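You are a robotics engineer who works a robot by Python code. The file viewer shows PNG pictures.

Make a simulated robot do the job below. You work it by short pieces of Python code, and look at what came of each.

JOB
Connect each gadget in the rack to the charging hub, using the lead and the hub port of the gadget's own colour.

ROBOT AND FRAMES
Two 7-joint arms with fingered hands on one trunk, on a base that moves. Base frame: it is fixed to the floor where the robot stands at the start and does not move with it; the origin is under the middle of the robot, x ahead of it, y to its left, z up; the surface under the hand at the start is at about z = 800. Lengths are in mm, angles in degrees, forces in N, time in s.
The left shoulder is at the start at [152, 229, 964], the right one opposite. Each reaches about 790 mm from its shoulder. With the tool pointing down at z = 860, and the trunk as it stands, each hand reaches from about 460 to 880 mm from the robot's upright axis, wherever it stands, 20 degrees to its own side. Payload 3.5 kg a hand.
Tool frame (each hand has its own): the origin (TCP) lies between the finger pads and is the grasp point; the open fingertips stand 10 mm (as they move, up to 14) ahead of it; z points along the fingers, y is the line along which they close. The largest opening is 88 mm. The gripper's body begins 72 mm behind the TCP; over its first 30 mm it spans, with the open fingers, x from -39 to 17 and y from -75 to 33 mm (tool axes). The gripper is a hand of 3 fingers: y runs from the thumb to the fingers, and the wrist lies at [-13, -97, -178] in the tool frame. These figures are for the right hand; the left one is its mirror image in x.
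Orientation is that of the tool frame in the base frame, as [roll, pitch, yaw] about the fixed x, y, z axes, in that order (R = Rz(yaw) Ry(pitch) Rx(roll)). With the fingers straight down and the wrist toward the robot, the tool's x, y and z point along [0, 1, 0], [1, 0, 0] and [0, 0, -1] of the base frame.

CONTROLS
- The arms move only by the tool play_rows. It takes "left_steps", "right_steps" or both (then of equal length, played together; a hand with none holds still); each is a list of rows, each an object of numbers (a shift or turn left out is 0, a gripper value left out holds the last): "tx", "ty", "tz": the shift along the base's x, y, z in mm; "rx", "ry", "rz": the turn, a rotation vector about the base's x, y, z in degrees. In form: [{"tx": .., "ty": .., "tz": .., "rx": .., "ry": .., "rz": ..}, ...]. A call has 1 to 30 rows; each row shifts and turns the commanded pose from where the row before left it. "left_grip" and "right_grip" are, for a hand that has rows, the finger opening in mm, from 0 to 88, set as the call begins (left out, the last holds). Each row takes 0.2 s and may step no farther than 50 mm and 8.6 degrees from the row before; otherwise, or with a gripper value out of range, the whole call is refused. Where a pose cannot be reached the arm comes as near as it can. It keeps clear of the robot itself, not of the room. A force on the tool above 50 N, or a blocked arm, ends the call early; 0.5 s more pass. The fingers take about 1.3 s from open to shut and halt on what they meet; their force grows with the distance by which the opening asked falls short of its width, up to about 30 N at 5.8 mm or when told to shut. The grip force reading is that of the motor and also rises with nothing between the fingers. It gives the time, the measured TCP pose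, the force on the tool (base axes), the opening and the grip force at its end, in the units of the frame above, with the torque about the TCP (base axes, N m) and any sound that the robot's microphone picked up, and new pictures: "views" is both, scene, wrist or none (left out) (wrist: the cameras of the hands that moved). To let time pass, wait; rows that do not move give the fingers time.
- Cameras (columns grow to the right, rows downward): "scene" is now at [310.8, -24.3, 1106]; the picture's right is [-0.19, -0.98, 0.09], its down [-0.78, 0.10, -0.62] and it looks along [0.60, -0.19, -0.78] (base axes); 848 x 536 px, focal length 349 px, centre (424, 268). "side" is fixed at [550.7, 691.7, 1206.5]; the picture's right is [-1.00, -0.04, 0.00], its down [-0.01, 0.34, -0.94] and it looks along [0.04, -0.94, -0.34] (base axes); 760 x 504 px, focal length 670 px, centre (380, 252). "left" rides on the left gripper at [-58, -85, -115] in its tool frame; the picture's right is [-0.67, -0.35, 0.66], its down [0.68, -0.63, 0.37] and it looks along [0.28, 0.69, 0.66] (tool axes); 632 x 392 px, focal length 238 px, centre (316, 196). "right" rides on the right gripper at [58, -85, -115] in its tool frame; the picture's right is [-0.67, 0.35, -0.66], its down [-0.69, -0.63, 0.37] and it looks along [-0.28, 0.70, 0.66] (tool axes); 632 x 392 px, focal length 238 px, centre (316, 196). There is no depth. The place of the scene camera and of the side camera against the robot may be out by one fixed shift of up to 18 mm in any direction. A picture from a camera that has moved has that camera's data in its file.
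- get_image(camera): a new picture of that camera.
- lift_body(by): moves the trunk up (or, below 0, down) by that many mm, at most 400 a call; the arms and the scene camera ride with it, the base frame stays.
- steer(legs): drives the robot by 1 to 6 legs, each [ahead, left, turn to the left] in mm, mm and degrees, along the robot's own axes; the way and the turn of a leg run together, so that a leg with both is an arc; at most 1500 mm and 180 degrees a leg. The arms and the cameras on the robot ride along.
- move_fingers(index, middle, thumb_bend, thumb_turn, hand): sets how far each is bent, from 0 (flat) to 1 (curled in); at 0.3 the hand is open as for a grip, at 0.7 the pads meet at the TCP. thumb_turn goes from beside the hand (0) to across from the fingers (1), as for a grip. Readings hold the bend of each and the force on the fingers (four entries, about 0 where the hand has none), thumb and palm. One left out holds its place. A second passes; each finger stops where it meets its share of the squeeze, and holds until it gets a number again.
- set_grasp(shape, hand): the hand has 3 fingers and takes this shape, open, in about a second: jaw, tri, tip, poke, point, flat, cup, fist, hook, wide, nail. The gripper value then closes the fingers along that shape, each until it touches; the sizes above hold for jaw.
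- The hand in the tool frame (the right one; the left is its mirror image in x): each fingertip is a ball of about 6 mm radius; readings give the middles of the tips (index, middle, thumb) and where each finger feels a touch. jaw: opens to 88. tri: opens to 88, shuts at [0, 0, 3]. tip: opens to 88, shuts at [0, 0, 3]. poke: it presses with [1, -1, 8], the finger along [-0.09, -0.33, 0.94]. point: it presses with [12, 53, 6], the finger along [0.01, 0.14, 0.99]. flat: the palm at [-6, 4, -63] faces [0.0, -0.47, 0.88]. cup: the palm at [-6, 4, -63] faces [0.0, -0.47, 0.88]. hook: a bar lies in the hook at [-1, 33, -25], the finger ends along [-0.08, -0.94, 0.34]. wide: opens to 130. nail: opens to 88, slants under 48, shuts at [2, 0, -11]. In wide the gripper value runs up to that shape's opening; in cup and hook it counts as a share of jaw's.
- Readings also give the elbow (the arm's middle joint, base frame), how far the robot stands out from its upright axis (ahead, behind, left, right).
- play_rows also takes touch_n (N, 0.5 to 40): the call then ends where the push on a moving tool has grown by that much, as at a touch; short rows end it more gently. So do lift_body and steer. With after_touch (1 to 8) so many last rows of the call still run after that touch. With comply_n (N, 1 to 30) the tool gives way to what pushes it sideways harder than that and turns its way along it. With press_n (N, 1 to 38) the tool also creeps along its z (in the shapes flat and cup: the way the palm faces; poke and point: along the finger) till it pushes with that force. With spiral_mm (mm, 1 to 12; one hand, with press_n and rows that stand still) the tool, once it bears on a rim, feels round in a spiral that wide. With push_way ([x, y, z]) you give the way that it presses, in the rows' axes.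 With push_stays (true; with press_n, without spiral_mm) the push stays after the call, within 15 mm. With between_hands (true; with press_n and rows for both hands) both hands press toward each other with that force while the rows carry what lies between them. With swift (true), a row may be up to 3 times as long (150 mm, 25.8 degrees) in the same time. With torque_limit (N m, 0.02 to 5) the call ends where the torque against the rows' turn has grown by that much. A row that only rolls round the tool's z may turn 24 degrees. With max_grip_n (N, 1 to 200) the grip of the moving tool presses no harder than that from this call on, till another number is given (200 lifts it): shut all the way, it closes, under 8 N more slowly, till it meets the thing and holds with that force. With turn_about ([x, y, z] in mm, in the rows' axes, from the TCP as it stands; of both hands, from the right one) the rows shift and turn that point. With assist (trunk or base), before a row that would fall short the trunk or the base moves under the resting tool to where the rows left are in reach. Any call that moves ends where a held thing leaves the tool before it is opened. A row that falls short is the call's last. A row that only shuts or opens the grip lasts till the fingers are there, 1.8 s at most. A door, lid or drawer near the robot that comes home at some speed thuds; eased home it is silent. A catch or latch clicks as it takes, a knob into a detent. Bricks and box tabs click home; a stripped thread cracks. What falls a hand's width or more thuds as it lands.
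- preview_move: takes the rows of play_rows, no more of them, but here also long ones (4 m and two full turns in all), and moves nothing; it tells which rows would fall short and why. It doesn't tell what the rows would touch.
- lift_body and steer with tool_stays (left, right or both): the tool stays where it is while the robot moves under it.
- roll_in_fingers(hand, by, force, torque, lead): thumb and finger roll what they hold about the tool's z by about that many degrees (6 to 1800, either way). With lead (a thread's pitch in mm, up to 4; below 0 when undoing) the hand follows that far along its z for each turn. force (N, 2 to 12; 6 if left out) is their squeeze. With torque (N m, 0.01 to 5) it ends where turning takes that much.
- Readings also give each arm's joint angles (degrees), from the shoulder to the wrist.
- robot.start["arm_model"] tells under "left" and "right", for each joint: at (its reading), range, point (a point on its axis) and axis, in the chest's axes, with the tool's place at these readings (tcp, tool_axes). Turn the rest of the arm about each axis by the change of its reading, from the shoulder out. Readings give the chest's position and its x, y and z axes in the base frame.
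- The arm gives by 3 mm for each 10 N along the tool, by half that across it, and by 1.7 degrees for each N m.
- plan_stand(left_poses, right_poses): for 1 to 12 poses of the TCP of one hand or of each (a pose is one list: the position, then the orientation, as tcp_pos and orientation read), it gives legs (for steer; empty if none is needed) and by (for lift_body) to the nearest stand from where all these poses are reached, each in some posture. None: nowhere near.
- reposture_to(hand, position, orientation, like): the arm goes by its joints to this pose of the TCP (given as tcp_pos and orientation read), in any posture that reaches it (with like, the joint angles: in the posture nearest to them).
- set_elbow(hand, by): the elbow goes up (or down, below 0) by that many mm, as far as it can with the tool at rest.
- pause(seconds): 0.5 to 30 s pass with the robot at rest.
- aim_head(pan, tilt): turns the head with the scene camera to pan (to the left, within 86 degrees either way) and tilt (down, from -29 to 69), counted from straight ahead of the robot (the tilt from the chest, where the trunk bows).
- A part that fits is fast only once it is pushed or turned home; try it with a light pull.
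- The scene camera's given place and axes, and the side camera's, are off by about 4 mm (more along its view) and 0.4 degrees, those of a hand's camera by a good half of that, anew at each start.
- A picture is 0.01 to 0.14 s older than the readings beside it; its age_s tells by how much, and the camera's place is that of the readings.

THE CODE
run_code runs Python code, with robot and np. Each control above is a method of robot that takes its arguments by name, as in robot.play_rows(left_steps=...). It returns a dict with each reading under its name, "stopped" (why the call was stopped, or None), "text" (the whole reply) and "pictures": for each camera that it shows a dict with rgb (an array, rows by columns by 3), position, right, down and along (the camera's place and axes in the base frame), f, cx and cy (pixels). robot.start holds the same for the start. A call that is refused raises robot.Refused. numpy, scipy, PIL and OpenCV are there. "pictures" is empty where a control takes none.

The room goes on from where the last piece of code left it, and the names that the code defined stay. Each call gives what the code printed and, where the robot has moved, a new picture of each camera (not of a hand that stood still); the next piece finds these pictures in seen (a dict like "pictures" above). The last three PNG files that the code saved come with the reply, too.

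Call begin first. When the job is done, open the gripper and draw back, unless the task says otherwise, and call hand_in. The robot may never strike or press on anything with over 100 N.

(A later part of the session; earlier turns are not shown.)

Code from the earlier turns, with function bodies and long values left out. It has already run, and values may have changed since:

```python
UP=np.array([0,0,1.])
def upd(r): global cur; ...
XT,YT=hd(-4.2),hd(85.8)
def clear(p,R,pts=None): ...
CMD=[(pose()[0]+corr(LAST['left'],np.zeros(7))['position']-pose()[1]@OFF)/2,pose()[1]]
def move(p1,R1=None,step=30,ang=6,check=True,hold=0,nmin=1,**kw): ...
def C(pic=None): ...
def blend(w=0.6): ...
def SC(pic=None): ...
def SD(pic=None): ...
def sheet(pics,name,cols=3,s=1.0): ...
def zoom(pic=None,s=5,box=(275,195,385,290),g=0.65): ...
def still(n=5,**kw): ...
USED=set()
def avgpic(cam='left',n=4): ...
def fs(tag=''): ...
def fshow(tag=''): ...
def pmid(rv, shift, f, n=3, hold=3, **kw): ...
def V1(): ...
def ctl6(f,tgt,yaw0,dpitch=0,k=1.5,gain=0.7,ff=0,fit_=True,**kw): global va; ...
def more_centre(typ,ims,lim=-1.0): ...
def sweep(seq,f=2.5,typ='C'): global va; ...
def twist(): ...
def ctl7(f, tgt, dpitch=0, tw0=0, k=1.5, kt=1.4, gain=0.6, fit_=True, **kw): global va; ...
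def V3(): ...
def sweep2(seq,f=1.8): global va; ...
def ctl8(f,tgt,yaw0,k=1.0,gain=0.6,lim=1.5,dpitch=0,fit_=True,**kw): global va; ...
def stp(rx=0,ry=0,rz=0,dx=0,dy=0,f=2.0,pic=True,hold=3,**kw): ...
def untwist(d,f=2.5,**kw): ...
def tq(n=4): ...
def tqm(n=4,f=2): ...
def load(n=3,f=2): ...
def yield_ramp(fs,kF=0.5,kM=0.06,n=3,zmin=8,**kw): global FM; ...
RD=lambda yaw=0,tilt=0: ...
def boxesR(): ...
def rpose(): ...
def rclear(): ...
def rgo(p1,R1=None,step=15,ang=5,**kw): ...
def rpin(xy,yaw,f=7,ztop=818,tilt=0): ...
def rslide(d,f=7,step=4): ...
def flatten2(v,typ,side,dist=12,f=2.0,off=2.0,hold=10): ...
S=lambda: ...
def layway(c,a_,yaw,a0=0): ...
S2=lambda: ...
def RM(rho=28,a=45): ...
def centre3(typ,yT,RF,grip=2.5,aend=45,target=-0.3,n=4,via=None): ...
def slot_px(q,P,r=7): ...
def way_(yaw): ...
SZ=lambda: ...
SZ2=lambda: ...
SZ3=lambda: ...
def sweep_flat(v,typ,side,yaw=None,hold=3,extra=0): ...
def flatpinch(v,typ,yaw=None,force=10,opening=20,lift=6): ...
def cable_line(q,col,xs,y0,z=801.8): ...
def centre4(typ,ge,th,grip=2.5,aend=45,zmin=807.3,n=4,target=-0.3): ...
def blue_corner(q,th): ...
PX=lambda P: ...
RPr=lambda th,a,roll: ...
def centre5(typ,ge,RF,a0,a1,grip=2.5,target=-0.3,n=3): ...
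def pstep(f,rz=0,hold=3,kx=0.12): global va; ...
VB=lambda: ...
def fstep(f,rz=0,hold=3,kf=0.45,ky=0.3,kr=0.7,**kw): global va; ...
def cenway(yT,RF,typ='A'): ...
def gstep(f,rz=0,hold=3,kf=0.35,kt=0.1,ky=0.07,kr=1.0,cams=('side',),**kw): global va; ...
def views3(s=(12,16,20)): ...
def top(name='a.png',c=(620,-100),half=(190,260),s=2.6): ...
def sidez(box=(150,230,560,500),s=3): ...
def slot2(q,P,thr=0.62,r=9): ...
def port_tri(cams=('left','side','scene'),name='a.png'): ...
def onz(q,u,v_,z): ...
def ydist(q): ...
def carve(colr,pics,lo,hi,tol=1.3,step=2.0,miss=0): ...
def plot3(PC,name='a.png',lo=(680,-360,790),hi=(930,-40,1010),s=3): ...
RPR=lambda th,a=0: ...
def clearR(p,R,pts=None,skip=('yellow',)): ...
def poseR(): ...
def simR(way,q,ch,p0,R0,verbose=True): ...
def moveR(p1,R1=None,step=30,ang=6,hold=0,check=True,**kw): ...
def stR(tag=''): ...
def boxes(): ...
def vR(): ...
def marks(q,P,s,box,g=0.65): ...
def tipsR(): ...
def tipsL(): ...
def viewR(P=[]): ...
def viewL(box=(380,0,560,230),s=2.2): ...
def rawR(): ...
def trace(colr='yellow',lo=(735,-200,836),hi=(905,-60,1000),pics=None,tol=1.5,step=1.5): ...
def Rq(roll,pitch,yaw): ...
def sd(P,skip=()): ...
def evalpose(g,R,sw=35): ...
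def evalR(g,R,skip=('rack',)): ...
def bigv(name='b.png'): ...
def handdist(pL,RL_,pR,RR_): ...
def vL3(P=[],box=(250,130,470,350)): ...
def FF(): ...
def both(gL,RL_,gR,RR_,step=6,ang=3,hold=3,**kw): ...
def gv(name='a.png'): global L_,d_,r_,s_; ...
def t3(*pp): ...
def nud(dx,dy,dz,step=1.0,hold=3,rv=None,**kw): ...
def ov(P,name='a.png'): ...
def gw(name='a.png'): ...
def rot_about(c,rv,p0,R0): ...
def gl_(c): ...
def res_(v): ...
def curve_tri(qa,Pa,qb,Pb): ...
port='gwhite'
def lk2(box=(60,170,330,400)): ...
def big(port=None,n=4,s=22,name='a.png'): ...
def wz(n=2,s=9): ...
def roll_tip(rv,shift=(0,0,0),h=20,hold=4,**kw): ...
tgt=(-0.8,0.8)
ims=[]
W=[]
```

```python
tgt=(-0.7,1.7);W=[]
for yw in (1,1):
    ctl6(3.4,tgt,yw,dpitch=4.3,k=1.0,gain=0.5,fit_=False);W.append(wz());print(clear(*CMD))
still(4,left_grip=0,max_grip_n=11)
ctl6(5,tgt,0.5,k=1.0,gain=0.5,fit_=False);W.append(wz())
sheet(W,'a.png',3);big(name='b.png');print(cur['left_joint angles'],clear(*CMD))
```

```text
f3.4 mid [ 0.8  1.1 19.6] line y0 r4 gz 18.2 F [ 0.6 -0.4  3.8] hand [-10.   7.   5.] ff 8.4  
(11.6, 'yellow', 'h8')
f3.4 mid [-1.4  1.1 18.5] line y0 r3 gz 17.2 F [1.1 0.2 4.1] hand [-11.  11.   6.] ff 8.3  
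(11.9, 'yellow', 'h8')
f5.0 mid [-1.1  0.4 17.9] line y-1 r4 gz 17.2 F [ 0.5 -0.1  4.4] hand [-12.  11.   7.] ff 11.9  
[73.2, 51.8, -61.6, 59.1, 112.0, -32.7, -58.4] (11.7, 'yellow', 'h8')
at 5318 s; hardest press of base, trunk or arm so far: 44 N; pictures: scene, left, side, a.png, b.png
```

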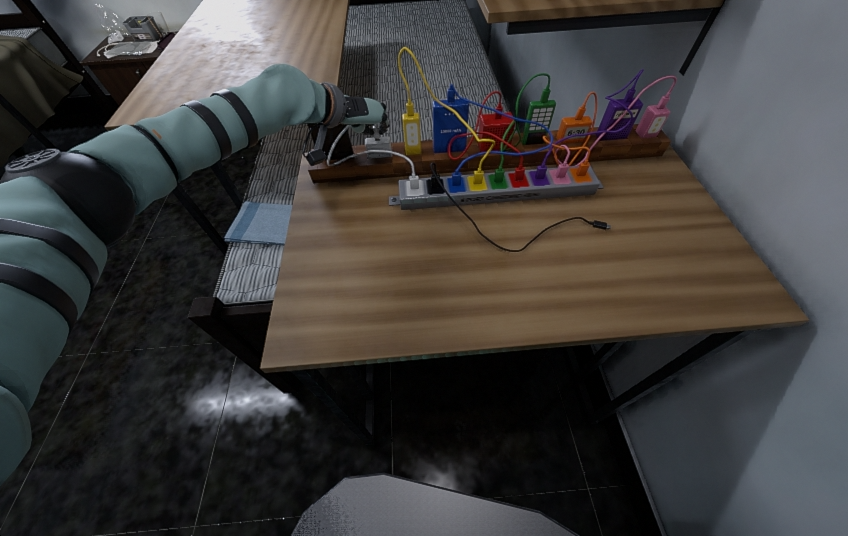

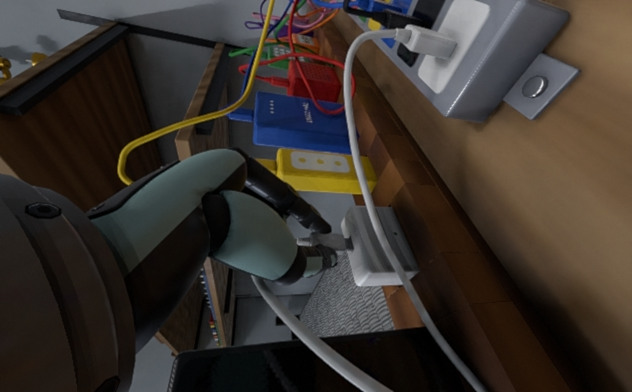

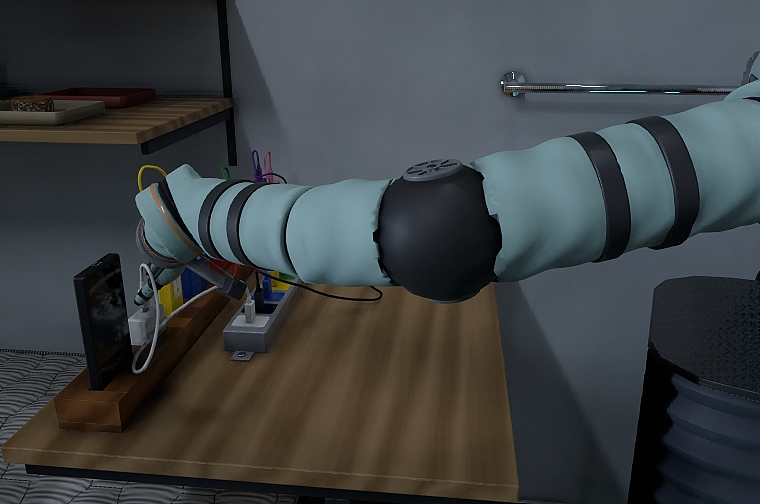

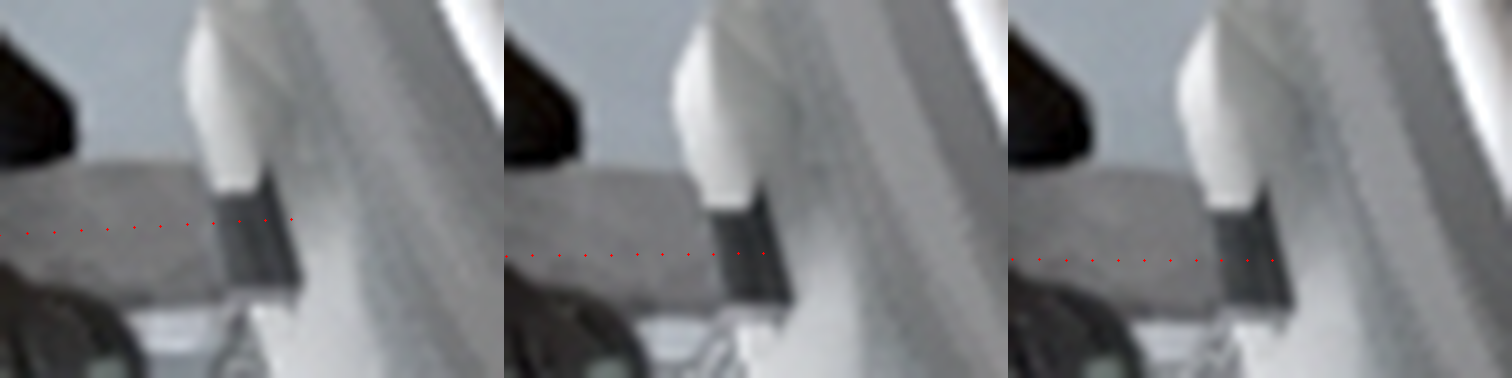

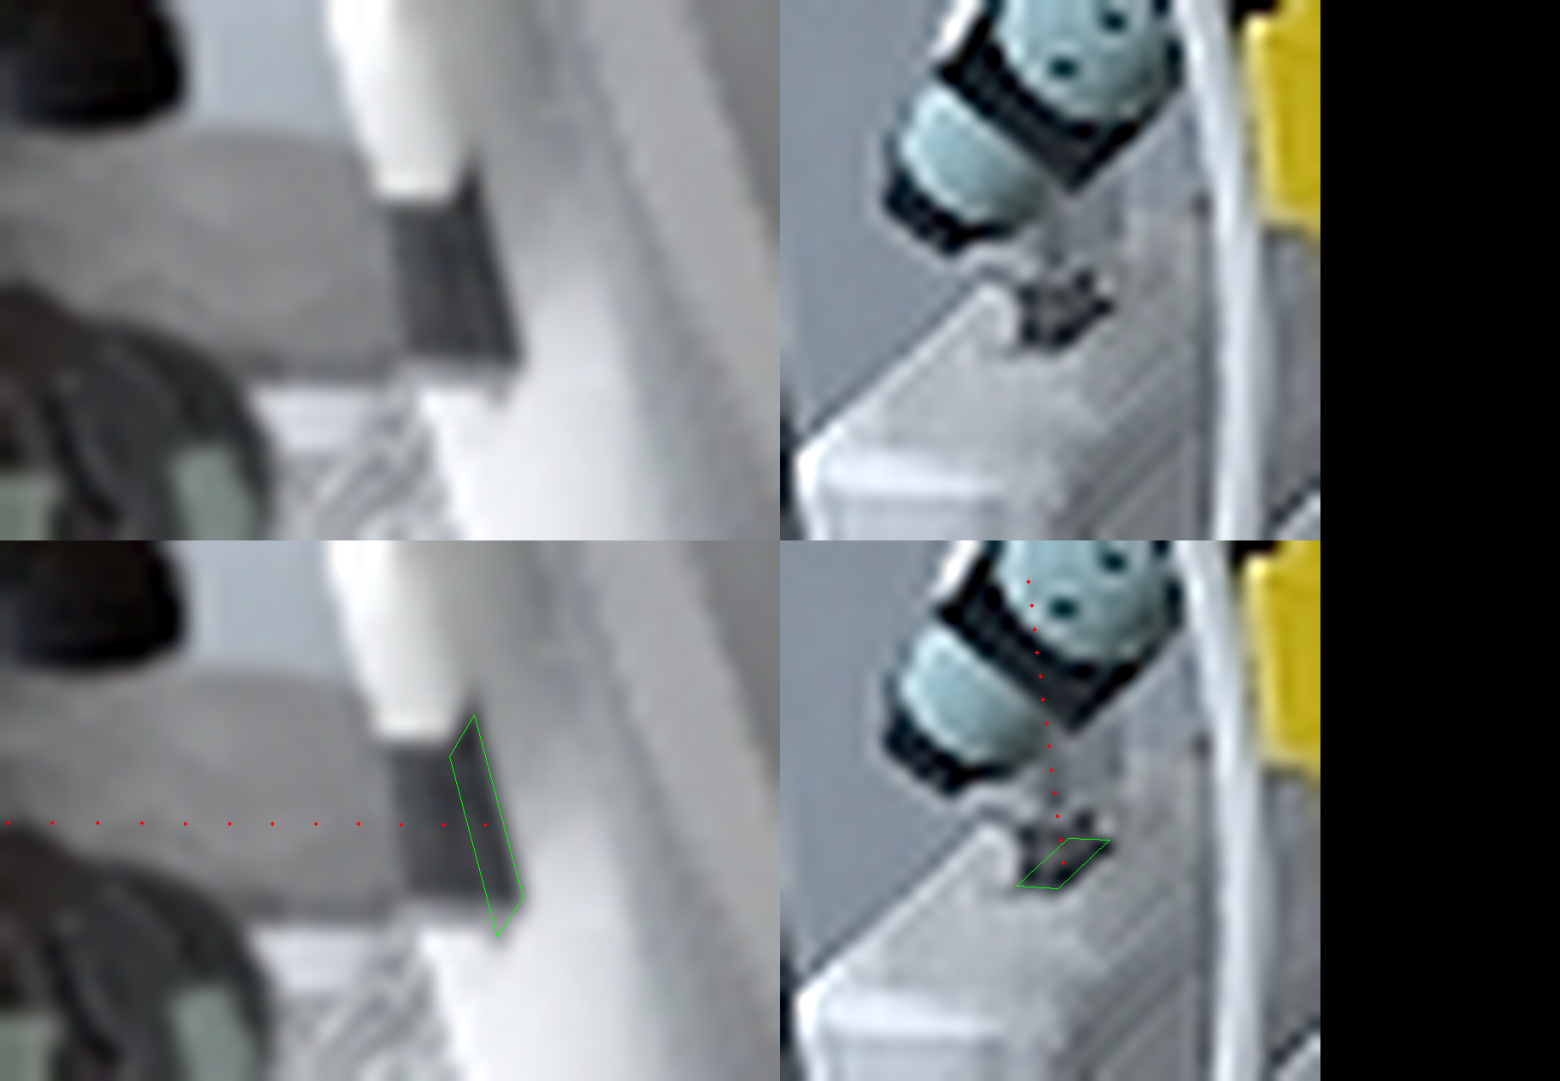

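```python
tgt=(-0.7,1.2);W=[]
for f in (7,9,10.5):
    h_=ctl6(f,tgt,0,fit_=False,k=1,gain=0.5);W.append(wz())
    if h_: print('SNAP');break
sheet(W,'a.png',3);big(name='b.png');print(clear(*CMD))
```

```text
f7.0 mid [-0.5 -0.1 17.6] line y-2 r4 gz 16.9 F [ 0.5 -0.7  6.9] hand [-12.  11.   8.] ff 12.2  
f9.0 mid [-0.2  0.6 15.5] line y1 r-0 gz 14.4 F [ 0.5 -1.4  7.9] hand [-13.  11.   9.] ff 12.7  
f10.5 mid [-0.7  0.9 15.6] line y-3 r-1 gz 14.2 F [ 0.2 -1.3  9.5] hand [-15.  11.   8.] ff 12.7  
(15.2, 'yellow', 'h8')
at 5322 s; hardest press of base, trunk or arm so far: 44 N; pictures: scene, left, side, a.png, b.png
```

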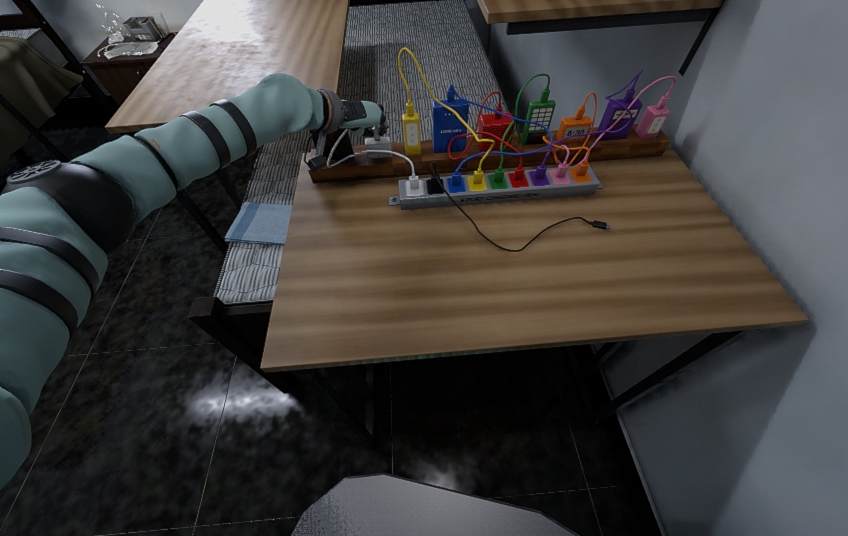

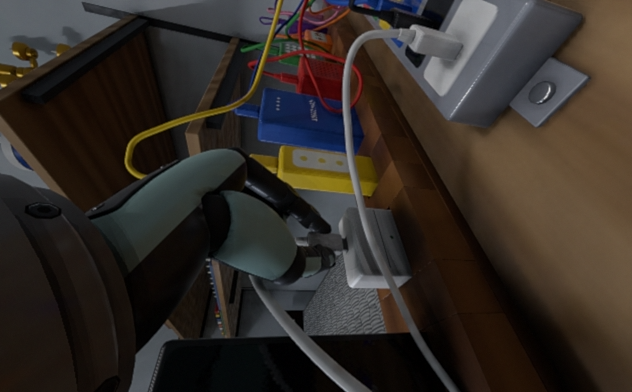

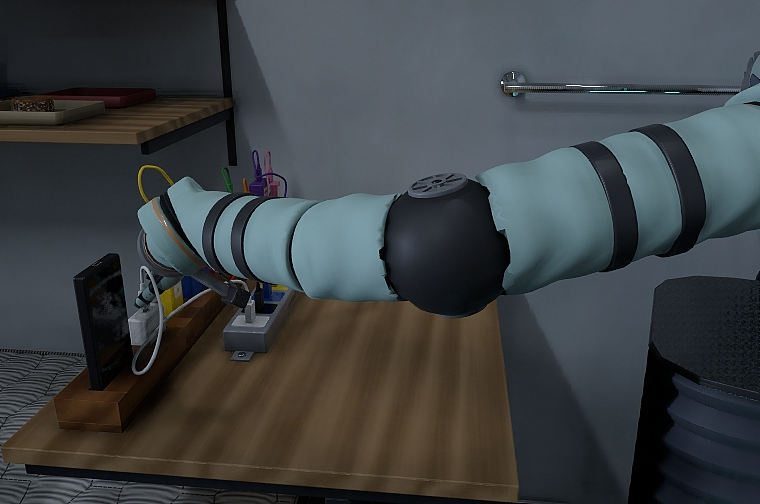

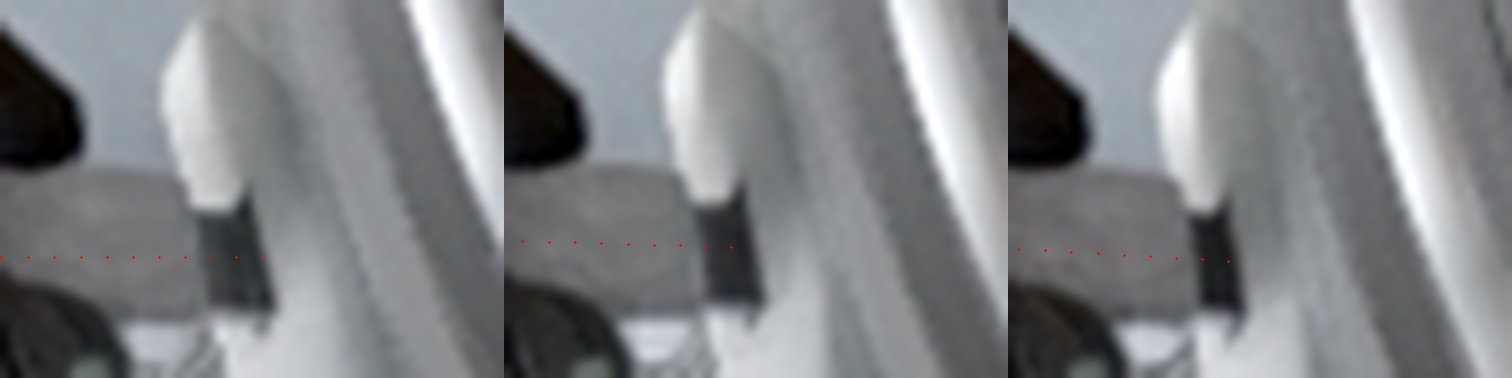

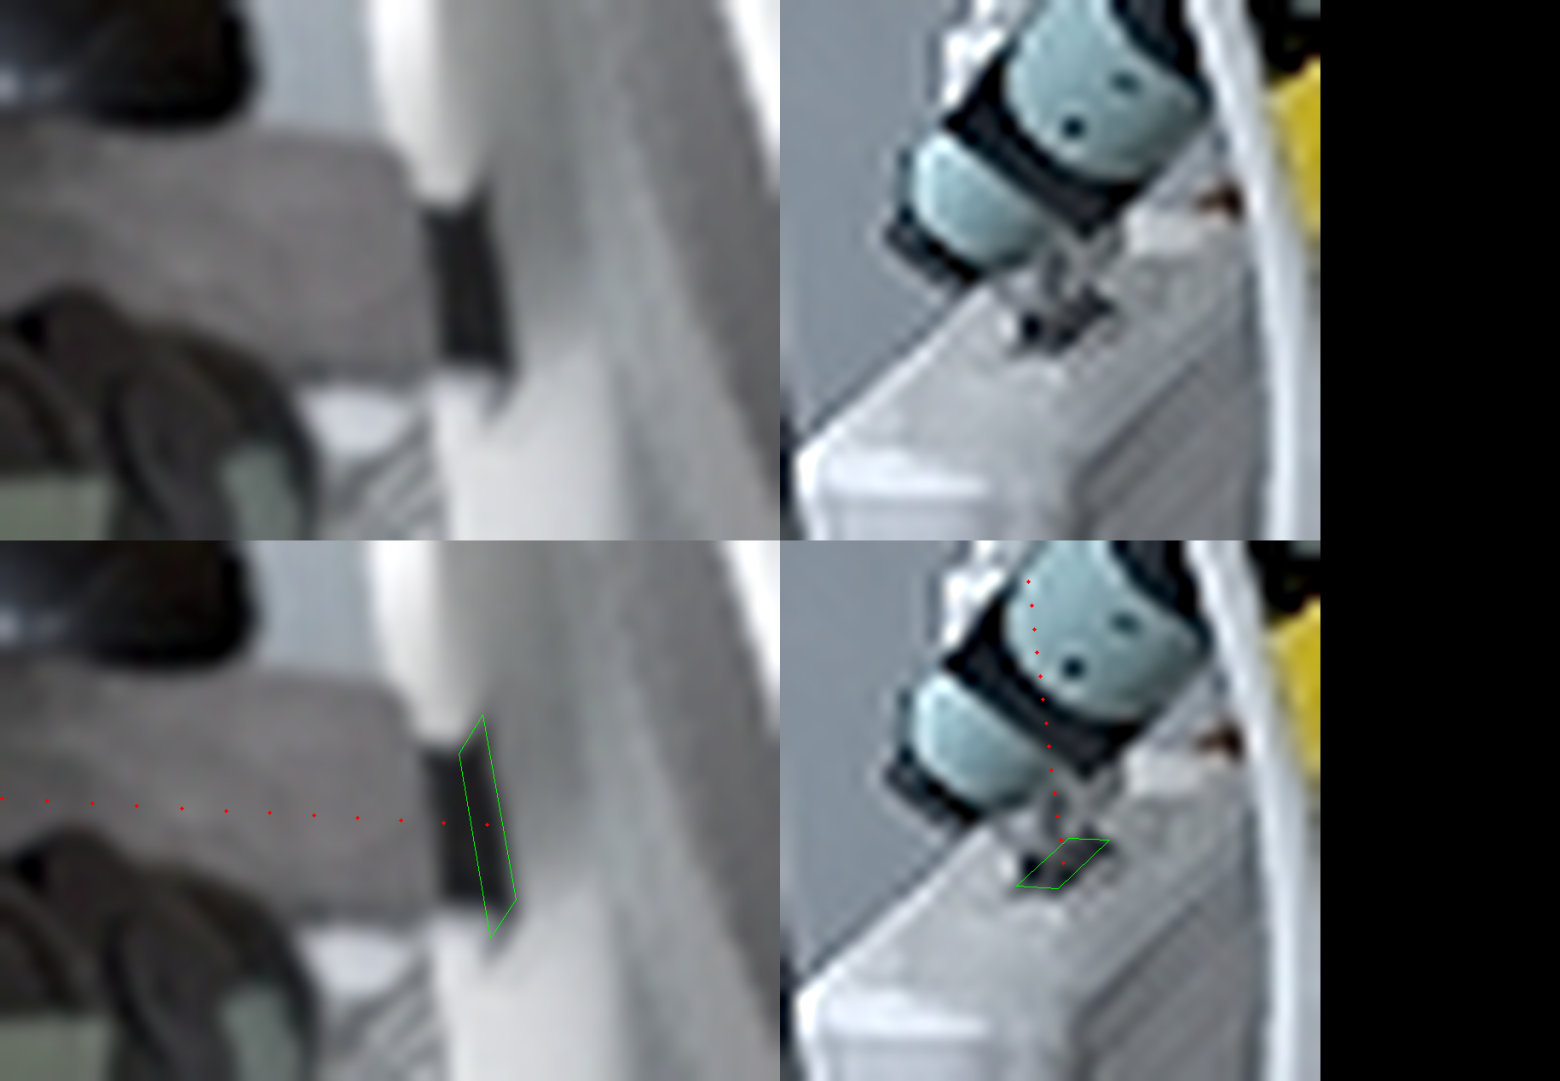

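```python
tgt=(-0.7,0.8);W=[]
for f in (11.5,12.5,13.2):
    h_=ctl6(f,tgt,-1,fit_=False,k=0.6,gain=0.5);W.append(wz())
    if h_: print('SNAP');break
sheet(W,'a.png',3);big(name='b.png');print(clear(*CMD))
```

```text
f11.5 mid [-1.   0.7 13.8] line y-2 r-1 gz 12.4 F [ 0.1 -1.3 10.4] hand [-16.  11.   9.] ff 12.7  
f12.5 mid [-0.9  0.3 11. ] line y1 r3 gz 8.8 F [-0.6 -0.5  9.5] hand [-17.  11.  10.] ff 12.7  ['heard: snap']
SNAP
(15.9, 'yellow', 'h8')
at 5325 s; hardest press of base, trunk or arm so far: 44 N; pictures: scene, left, side, a.png, b.png
```

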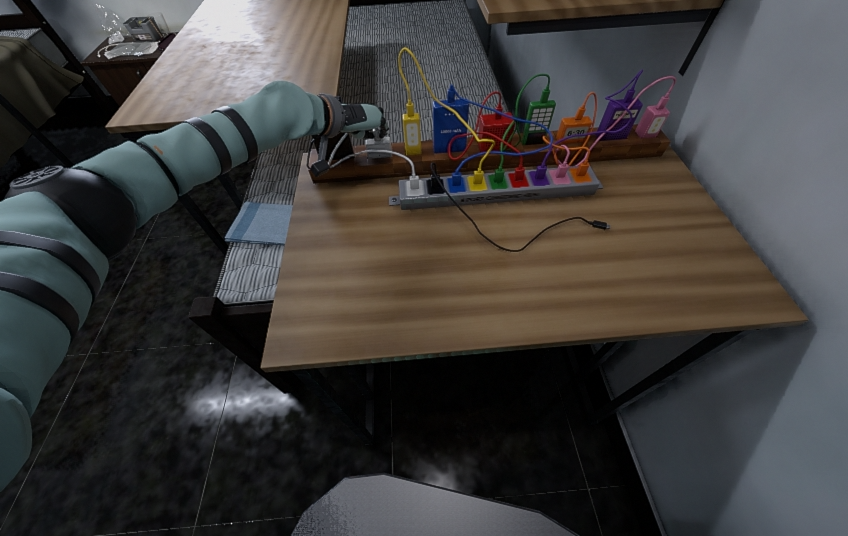

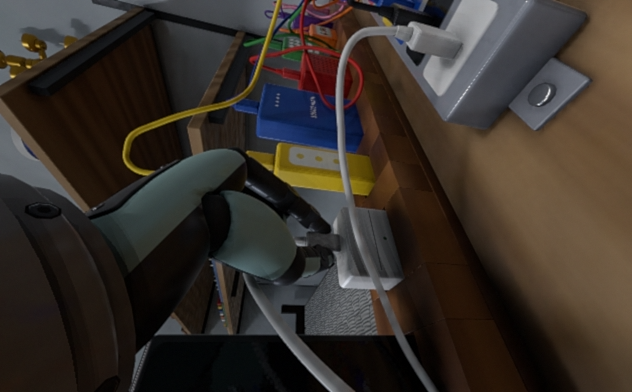

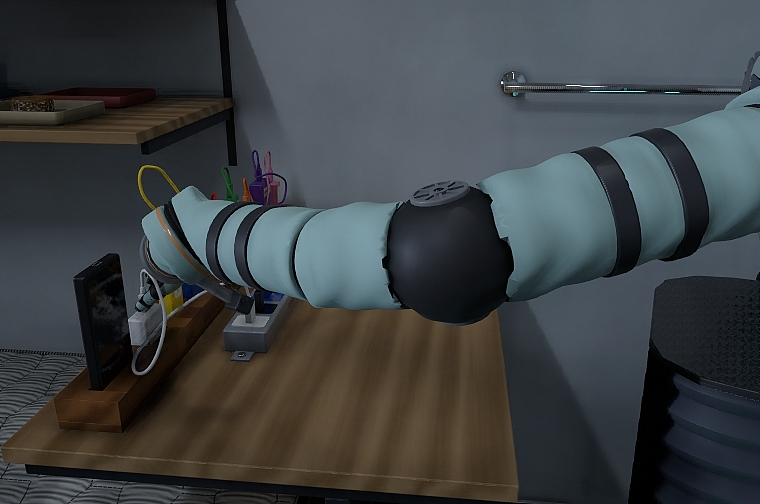

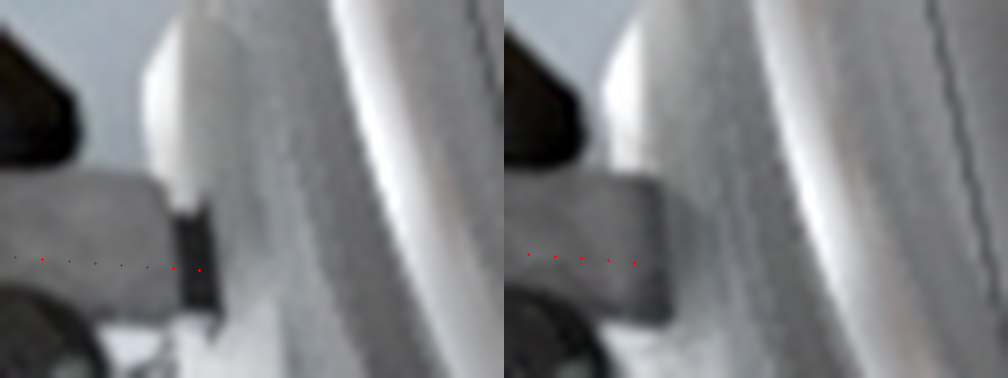

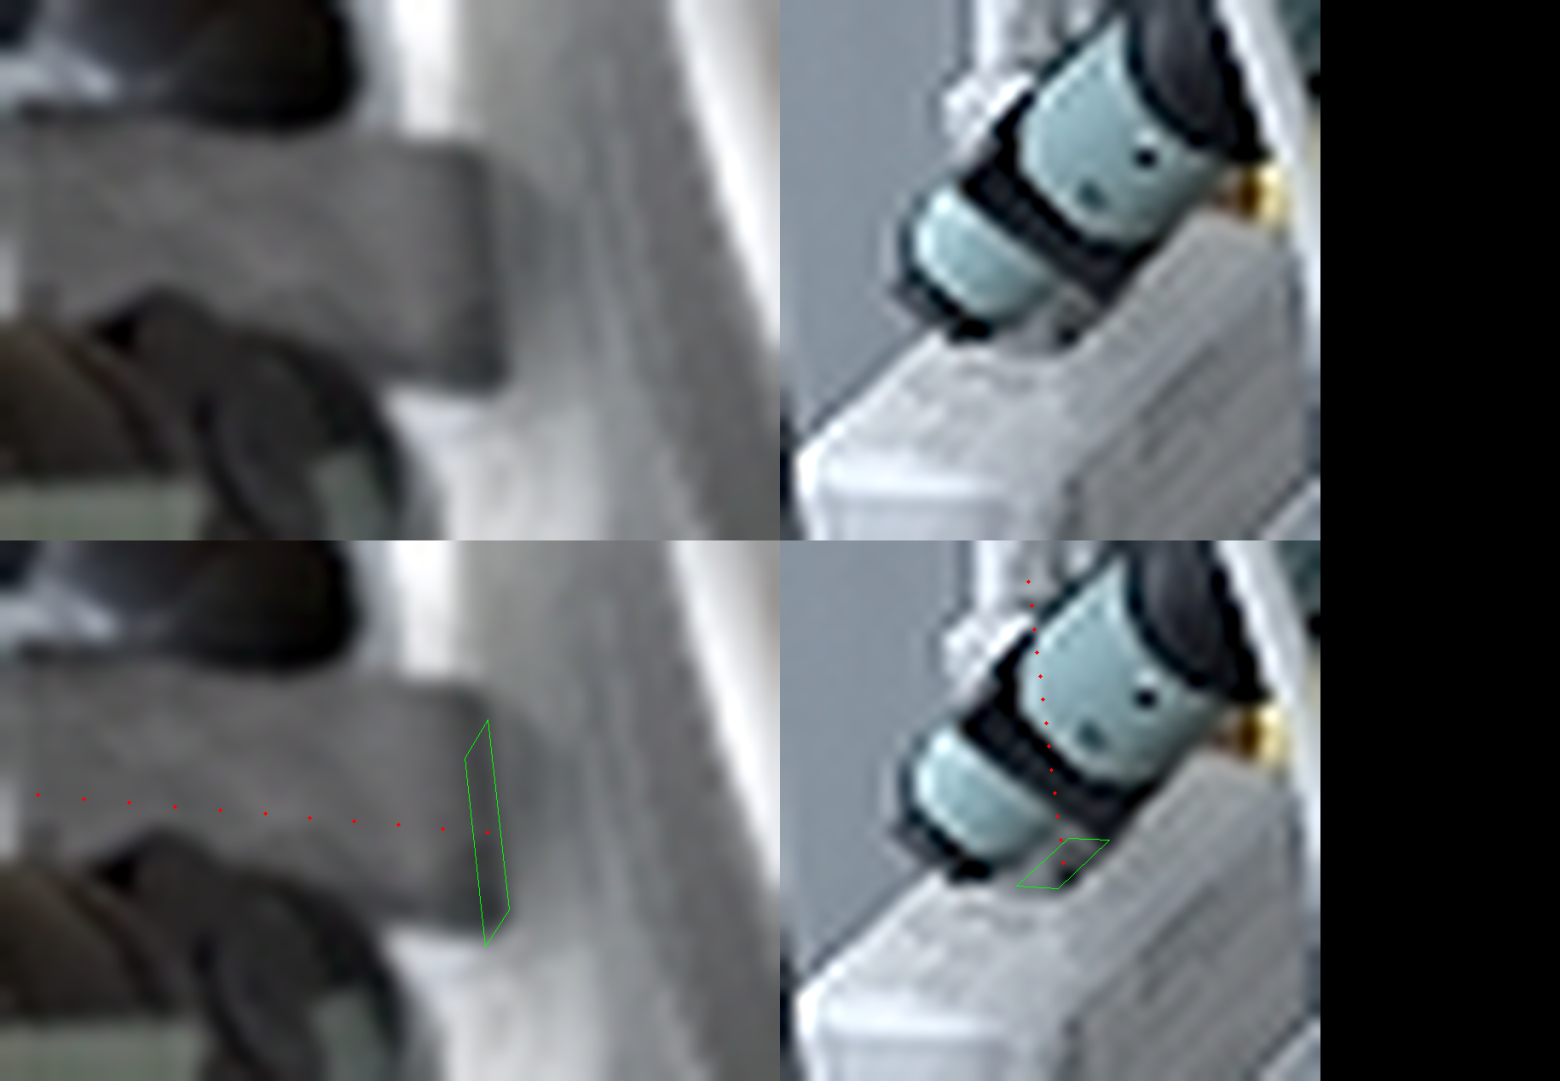

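```python
def gw2(name='a.png',sc=(300,70,470,200)):
    L_=C(avgpic('left',2));s_=SC(avgpic('scene',2));d_=SD(avgpic('side',2))
    return [zoom(L_,1.8,(180,100,500,392)),zoom(s_,4,sc),zoom(d_,3.4,(70,225,250,395))]
pmid([0,0,0],[0,0,0],13,n=1,hold=4);fshow('home')
pmid(XT*2,[0,0,0],5,n=2,hold=4);fshow('5')
pmid(XT*2,[0,0,0],2,n=2,hold=4);fshow('2')
blend(1.0);still(7,left_grip=22,max_grip_n=200);blend(0.8);USED.add(port);fs('open')
sheet(gw2(),'a.png',3,1)
```

```text
home mid [-0.7 -0.3 11.1] line y-2 r3 gz 8.8 F [-1.2 -0.  12. ] hand [-17.  11.  10.] ff 12.5  
5 mid [-0.3  1.  11. ] line y-1 r1 gz 9.5 F [-0.6 -0.8  5.4] hand [-15.  11.  10.] ff 13.1  
2 mid [-1.1  0.1 10.8] line y3 r2 gz 9.4 F [ 0.  -0.7  2.8] hand [-13.  11.  10.] ff 12.7  
open t 5331.5 ff 0.0 2.7 gf 0.0 w 20.6 tips [0.0, 17.1, 2.5] [0.1, -18.1, 3.1] bend [0.6, 0.93, 0.62, 1.0]
at 5332 s; hardest press of base, trunk or arm so far: 44 N; pictures: scene, left, side, a.png
```

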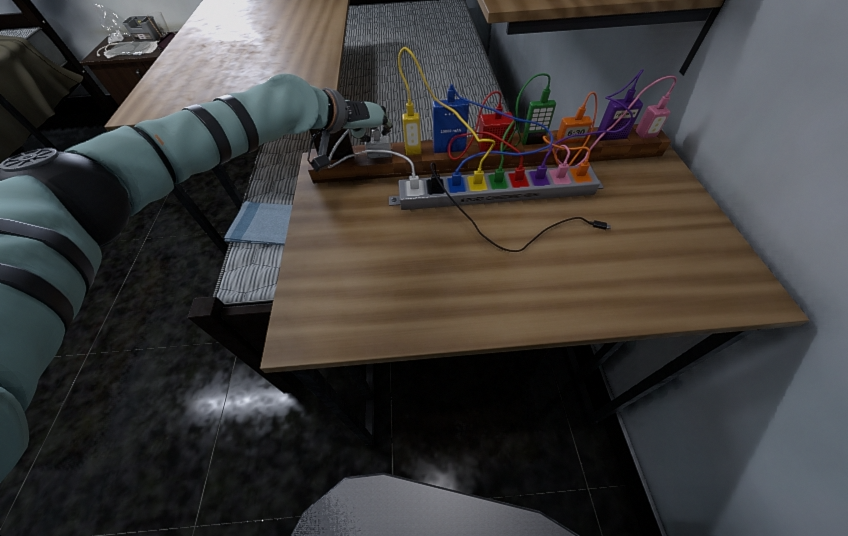

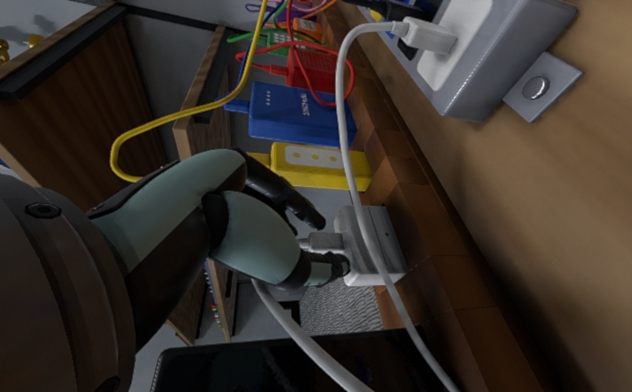

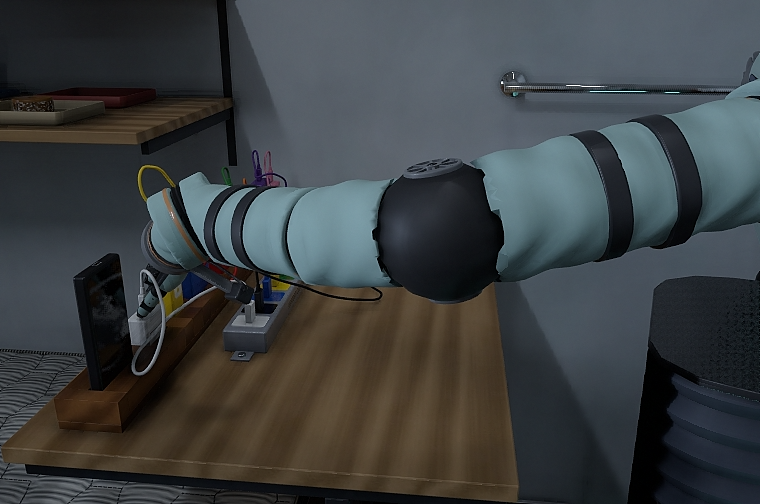

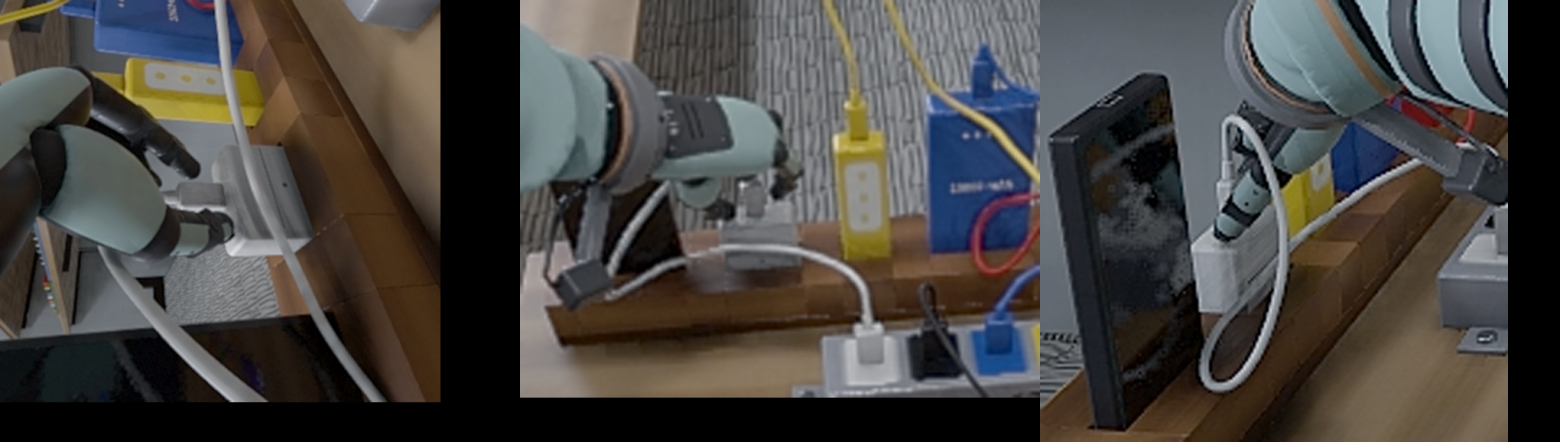

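```python
ims=[]
nud(0,0,5,step=1,rv=XT*4);fs('a');ims+=gw2()
nud(-14,-1,3,step=2,rv=XT*5,touch_n=2);fs('b');ims+=gw2()
sheet(ims,'a.png',3,1)
```

```text
moved [-0.5  1.9  2.2] F [-0.02, 0.23, -0.22] []
a t 5334.9 ff 0.1 0.0 gf 0.1 w 22.2 tips [0.0, 17.1, 2.5] [0.1, -18.1, 3.1] bend [0.6, 0.93, 0.6, 1.0]
moved [-14.3  -1.7   3.3] F [0.18, 0.25, -0.06] []
b t 5338.8 ff 0.2 0.0 gf 0.1 w 22.2 tips [0.0, 17.1, 2.5] [0.1, -18.1, 3.1] bend [0.6, 0.93, 0.6, 1.0]
at 5339 s; hardest press of base, trunk or arm so far: 44 N; pictures: scene, left, side, a.png
```

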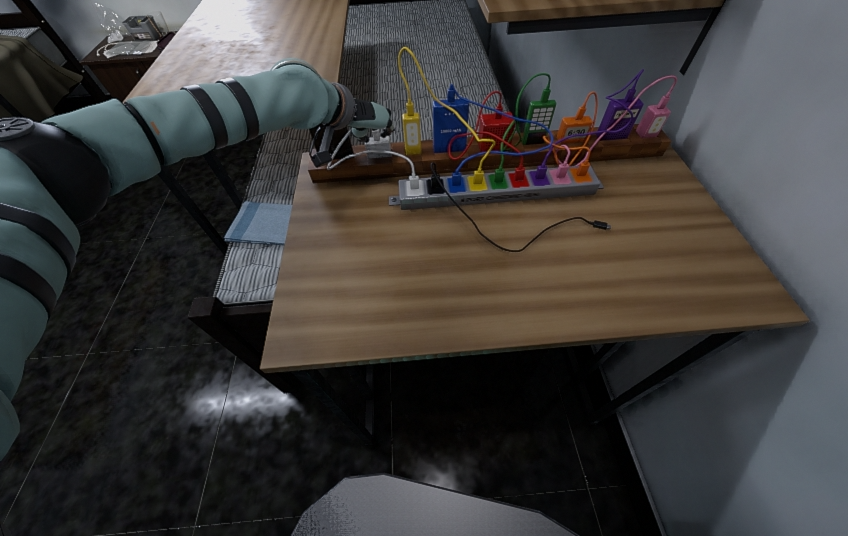

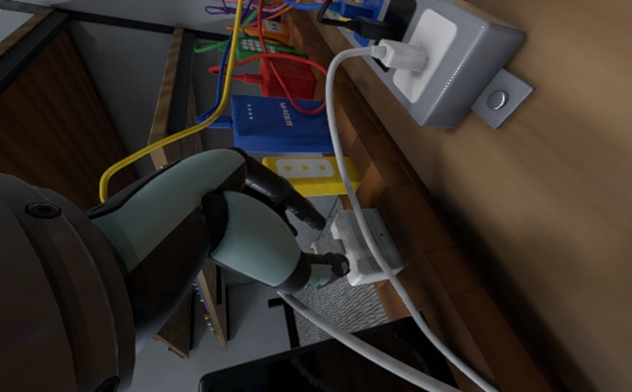

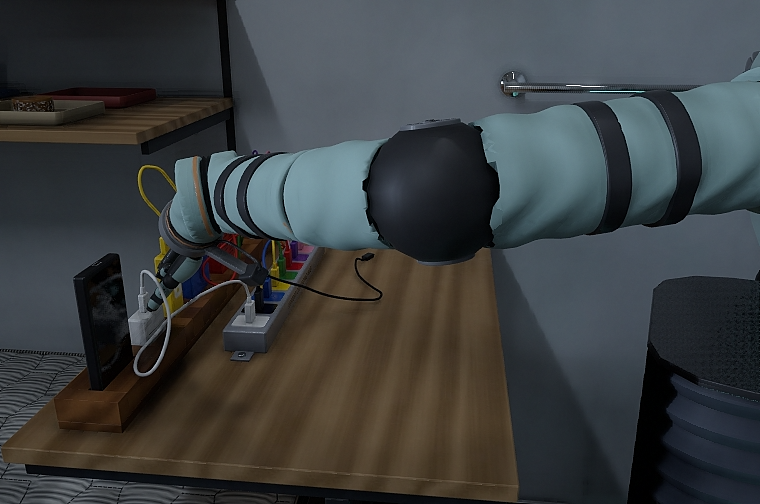

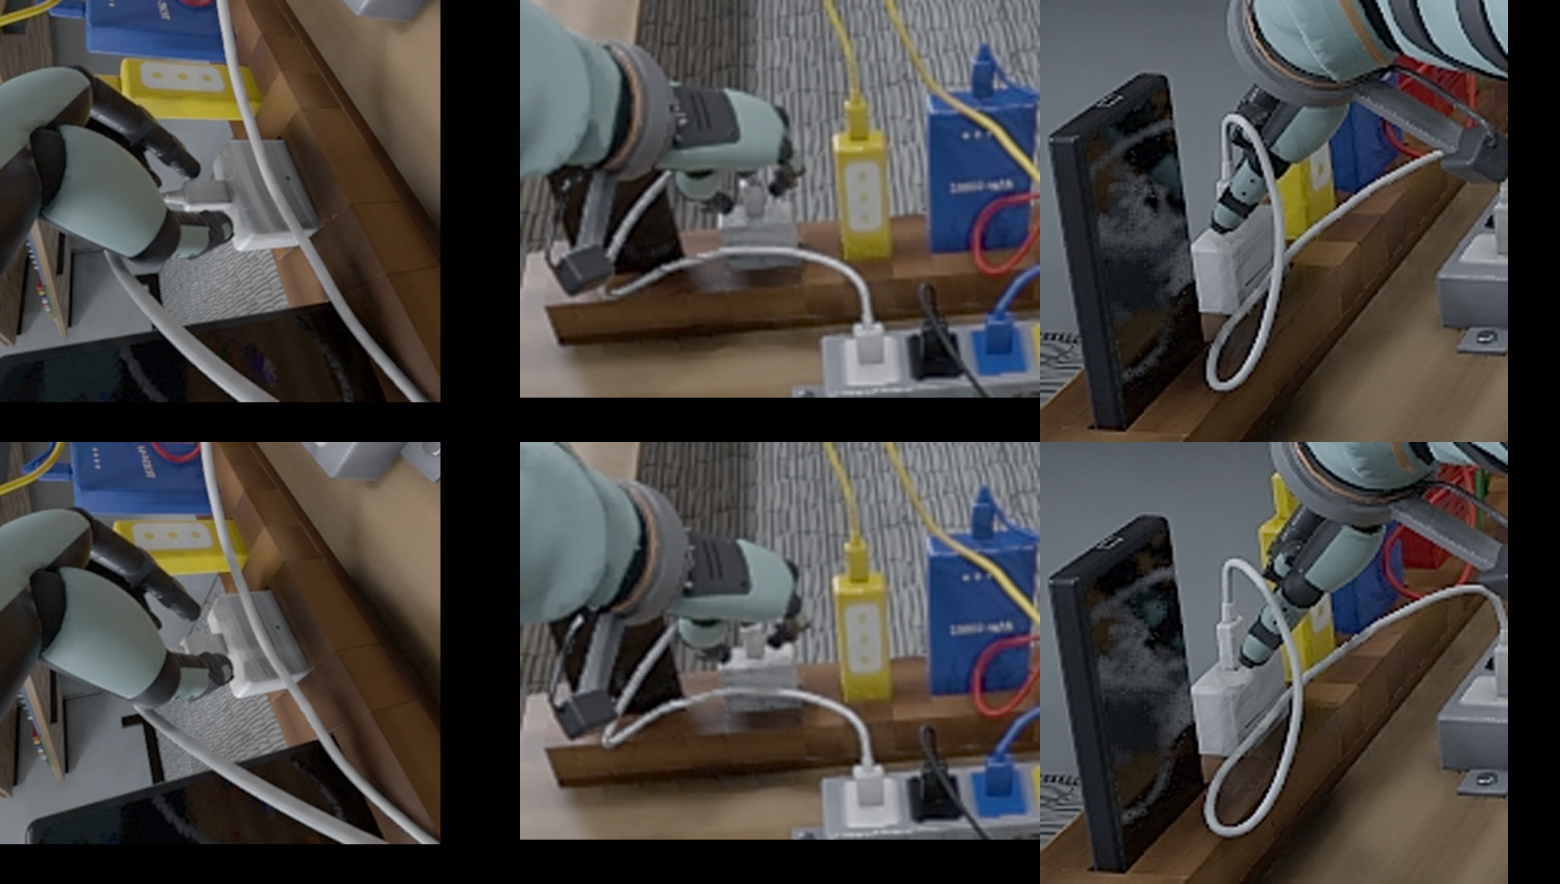

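```python
ims=[]
nud(-16,-2,14,step=3,rv=XT*3,touch_n=2);ims+=gw2()
nud(-20,0,30,step=4,touch_n=2);ims+=gw2()
sheet(ims,'a.png',3,1)
```

```text
moved [-15.8  -2.3  16.5] F [-0.09, -0.09, -0.02] []
moved [-19.2  -2.2  29.6] F [0.06, 0.06, 0.04] []
at 5347 s; hardest press of base, trunk or arm so far: 44 N; pictures: scene, left, side, a.png
```

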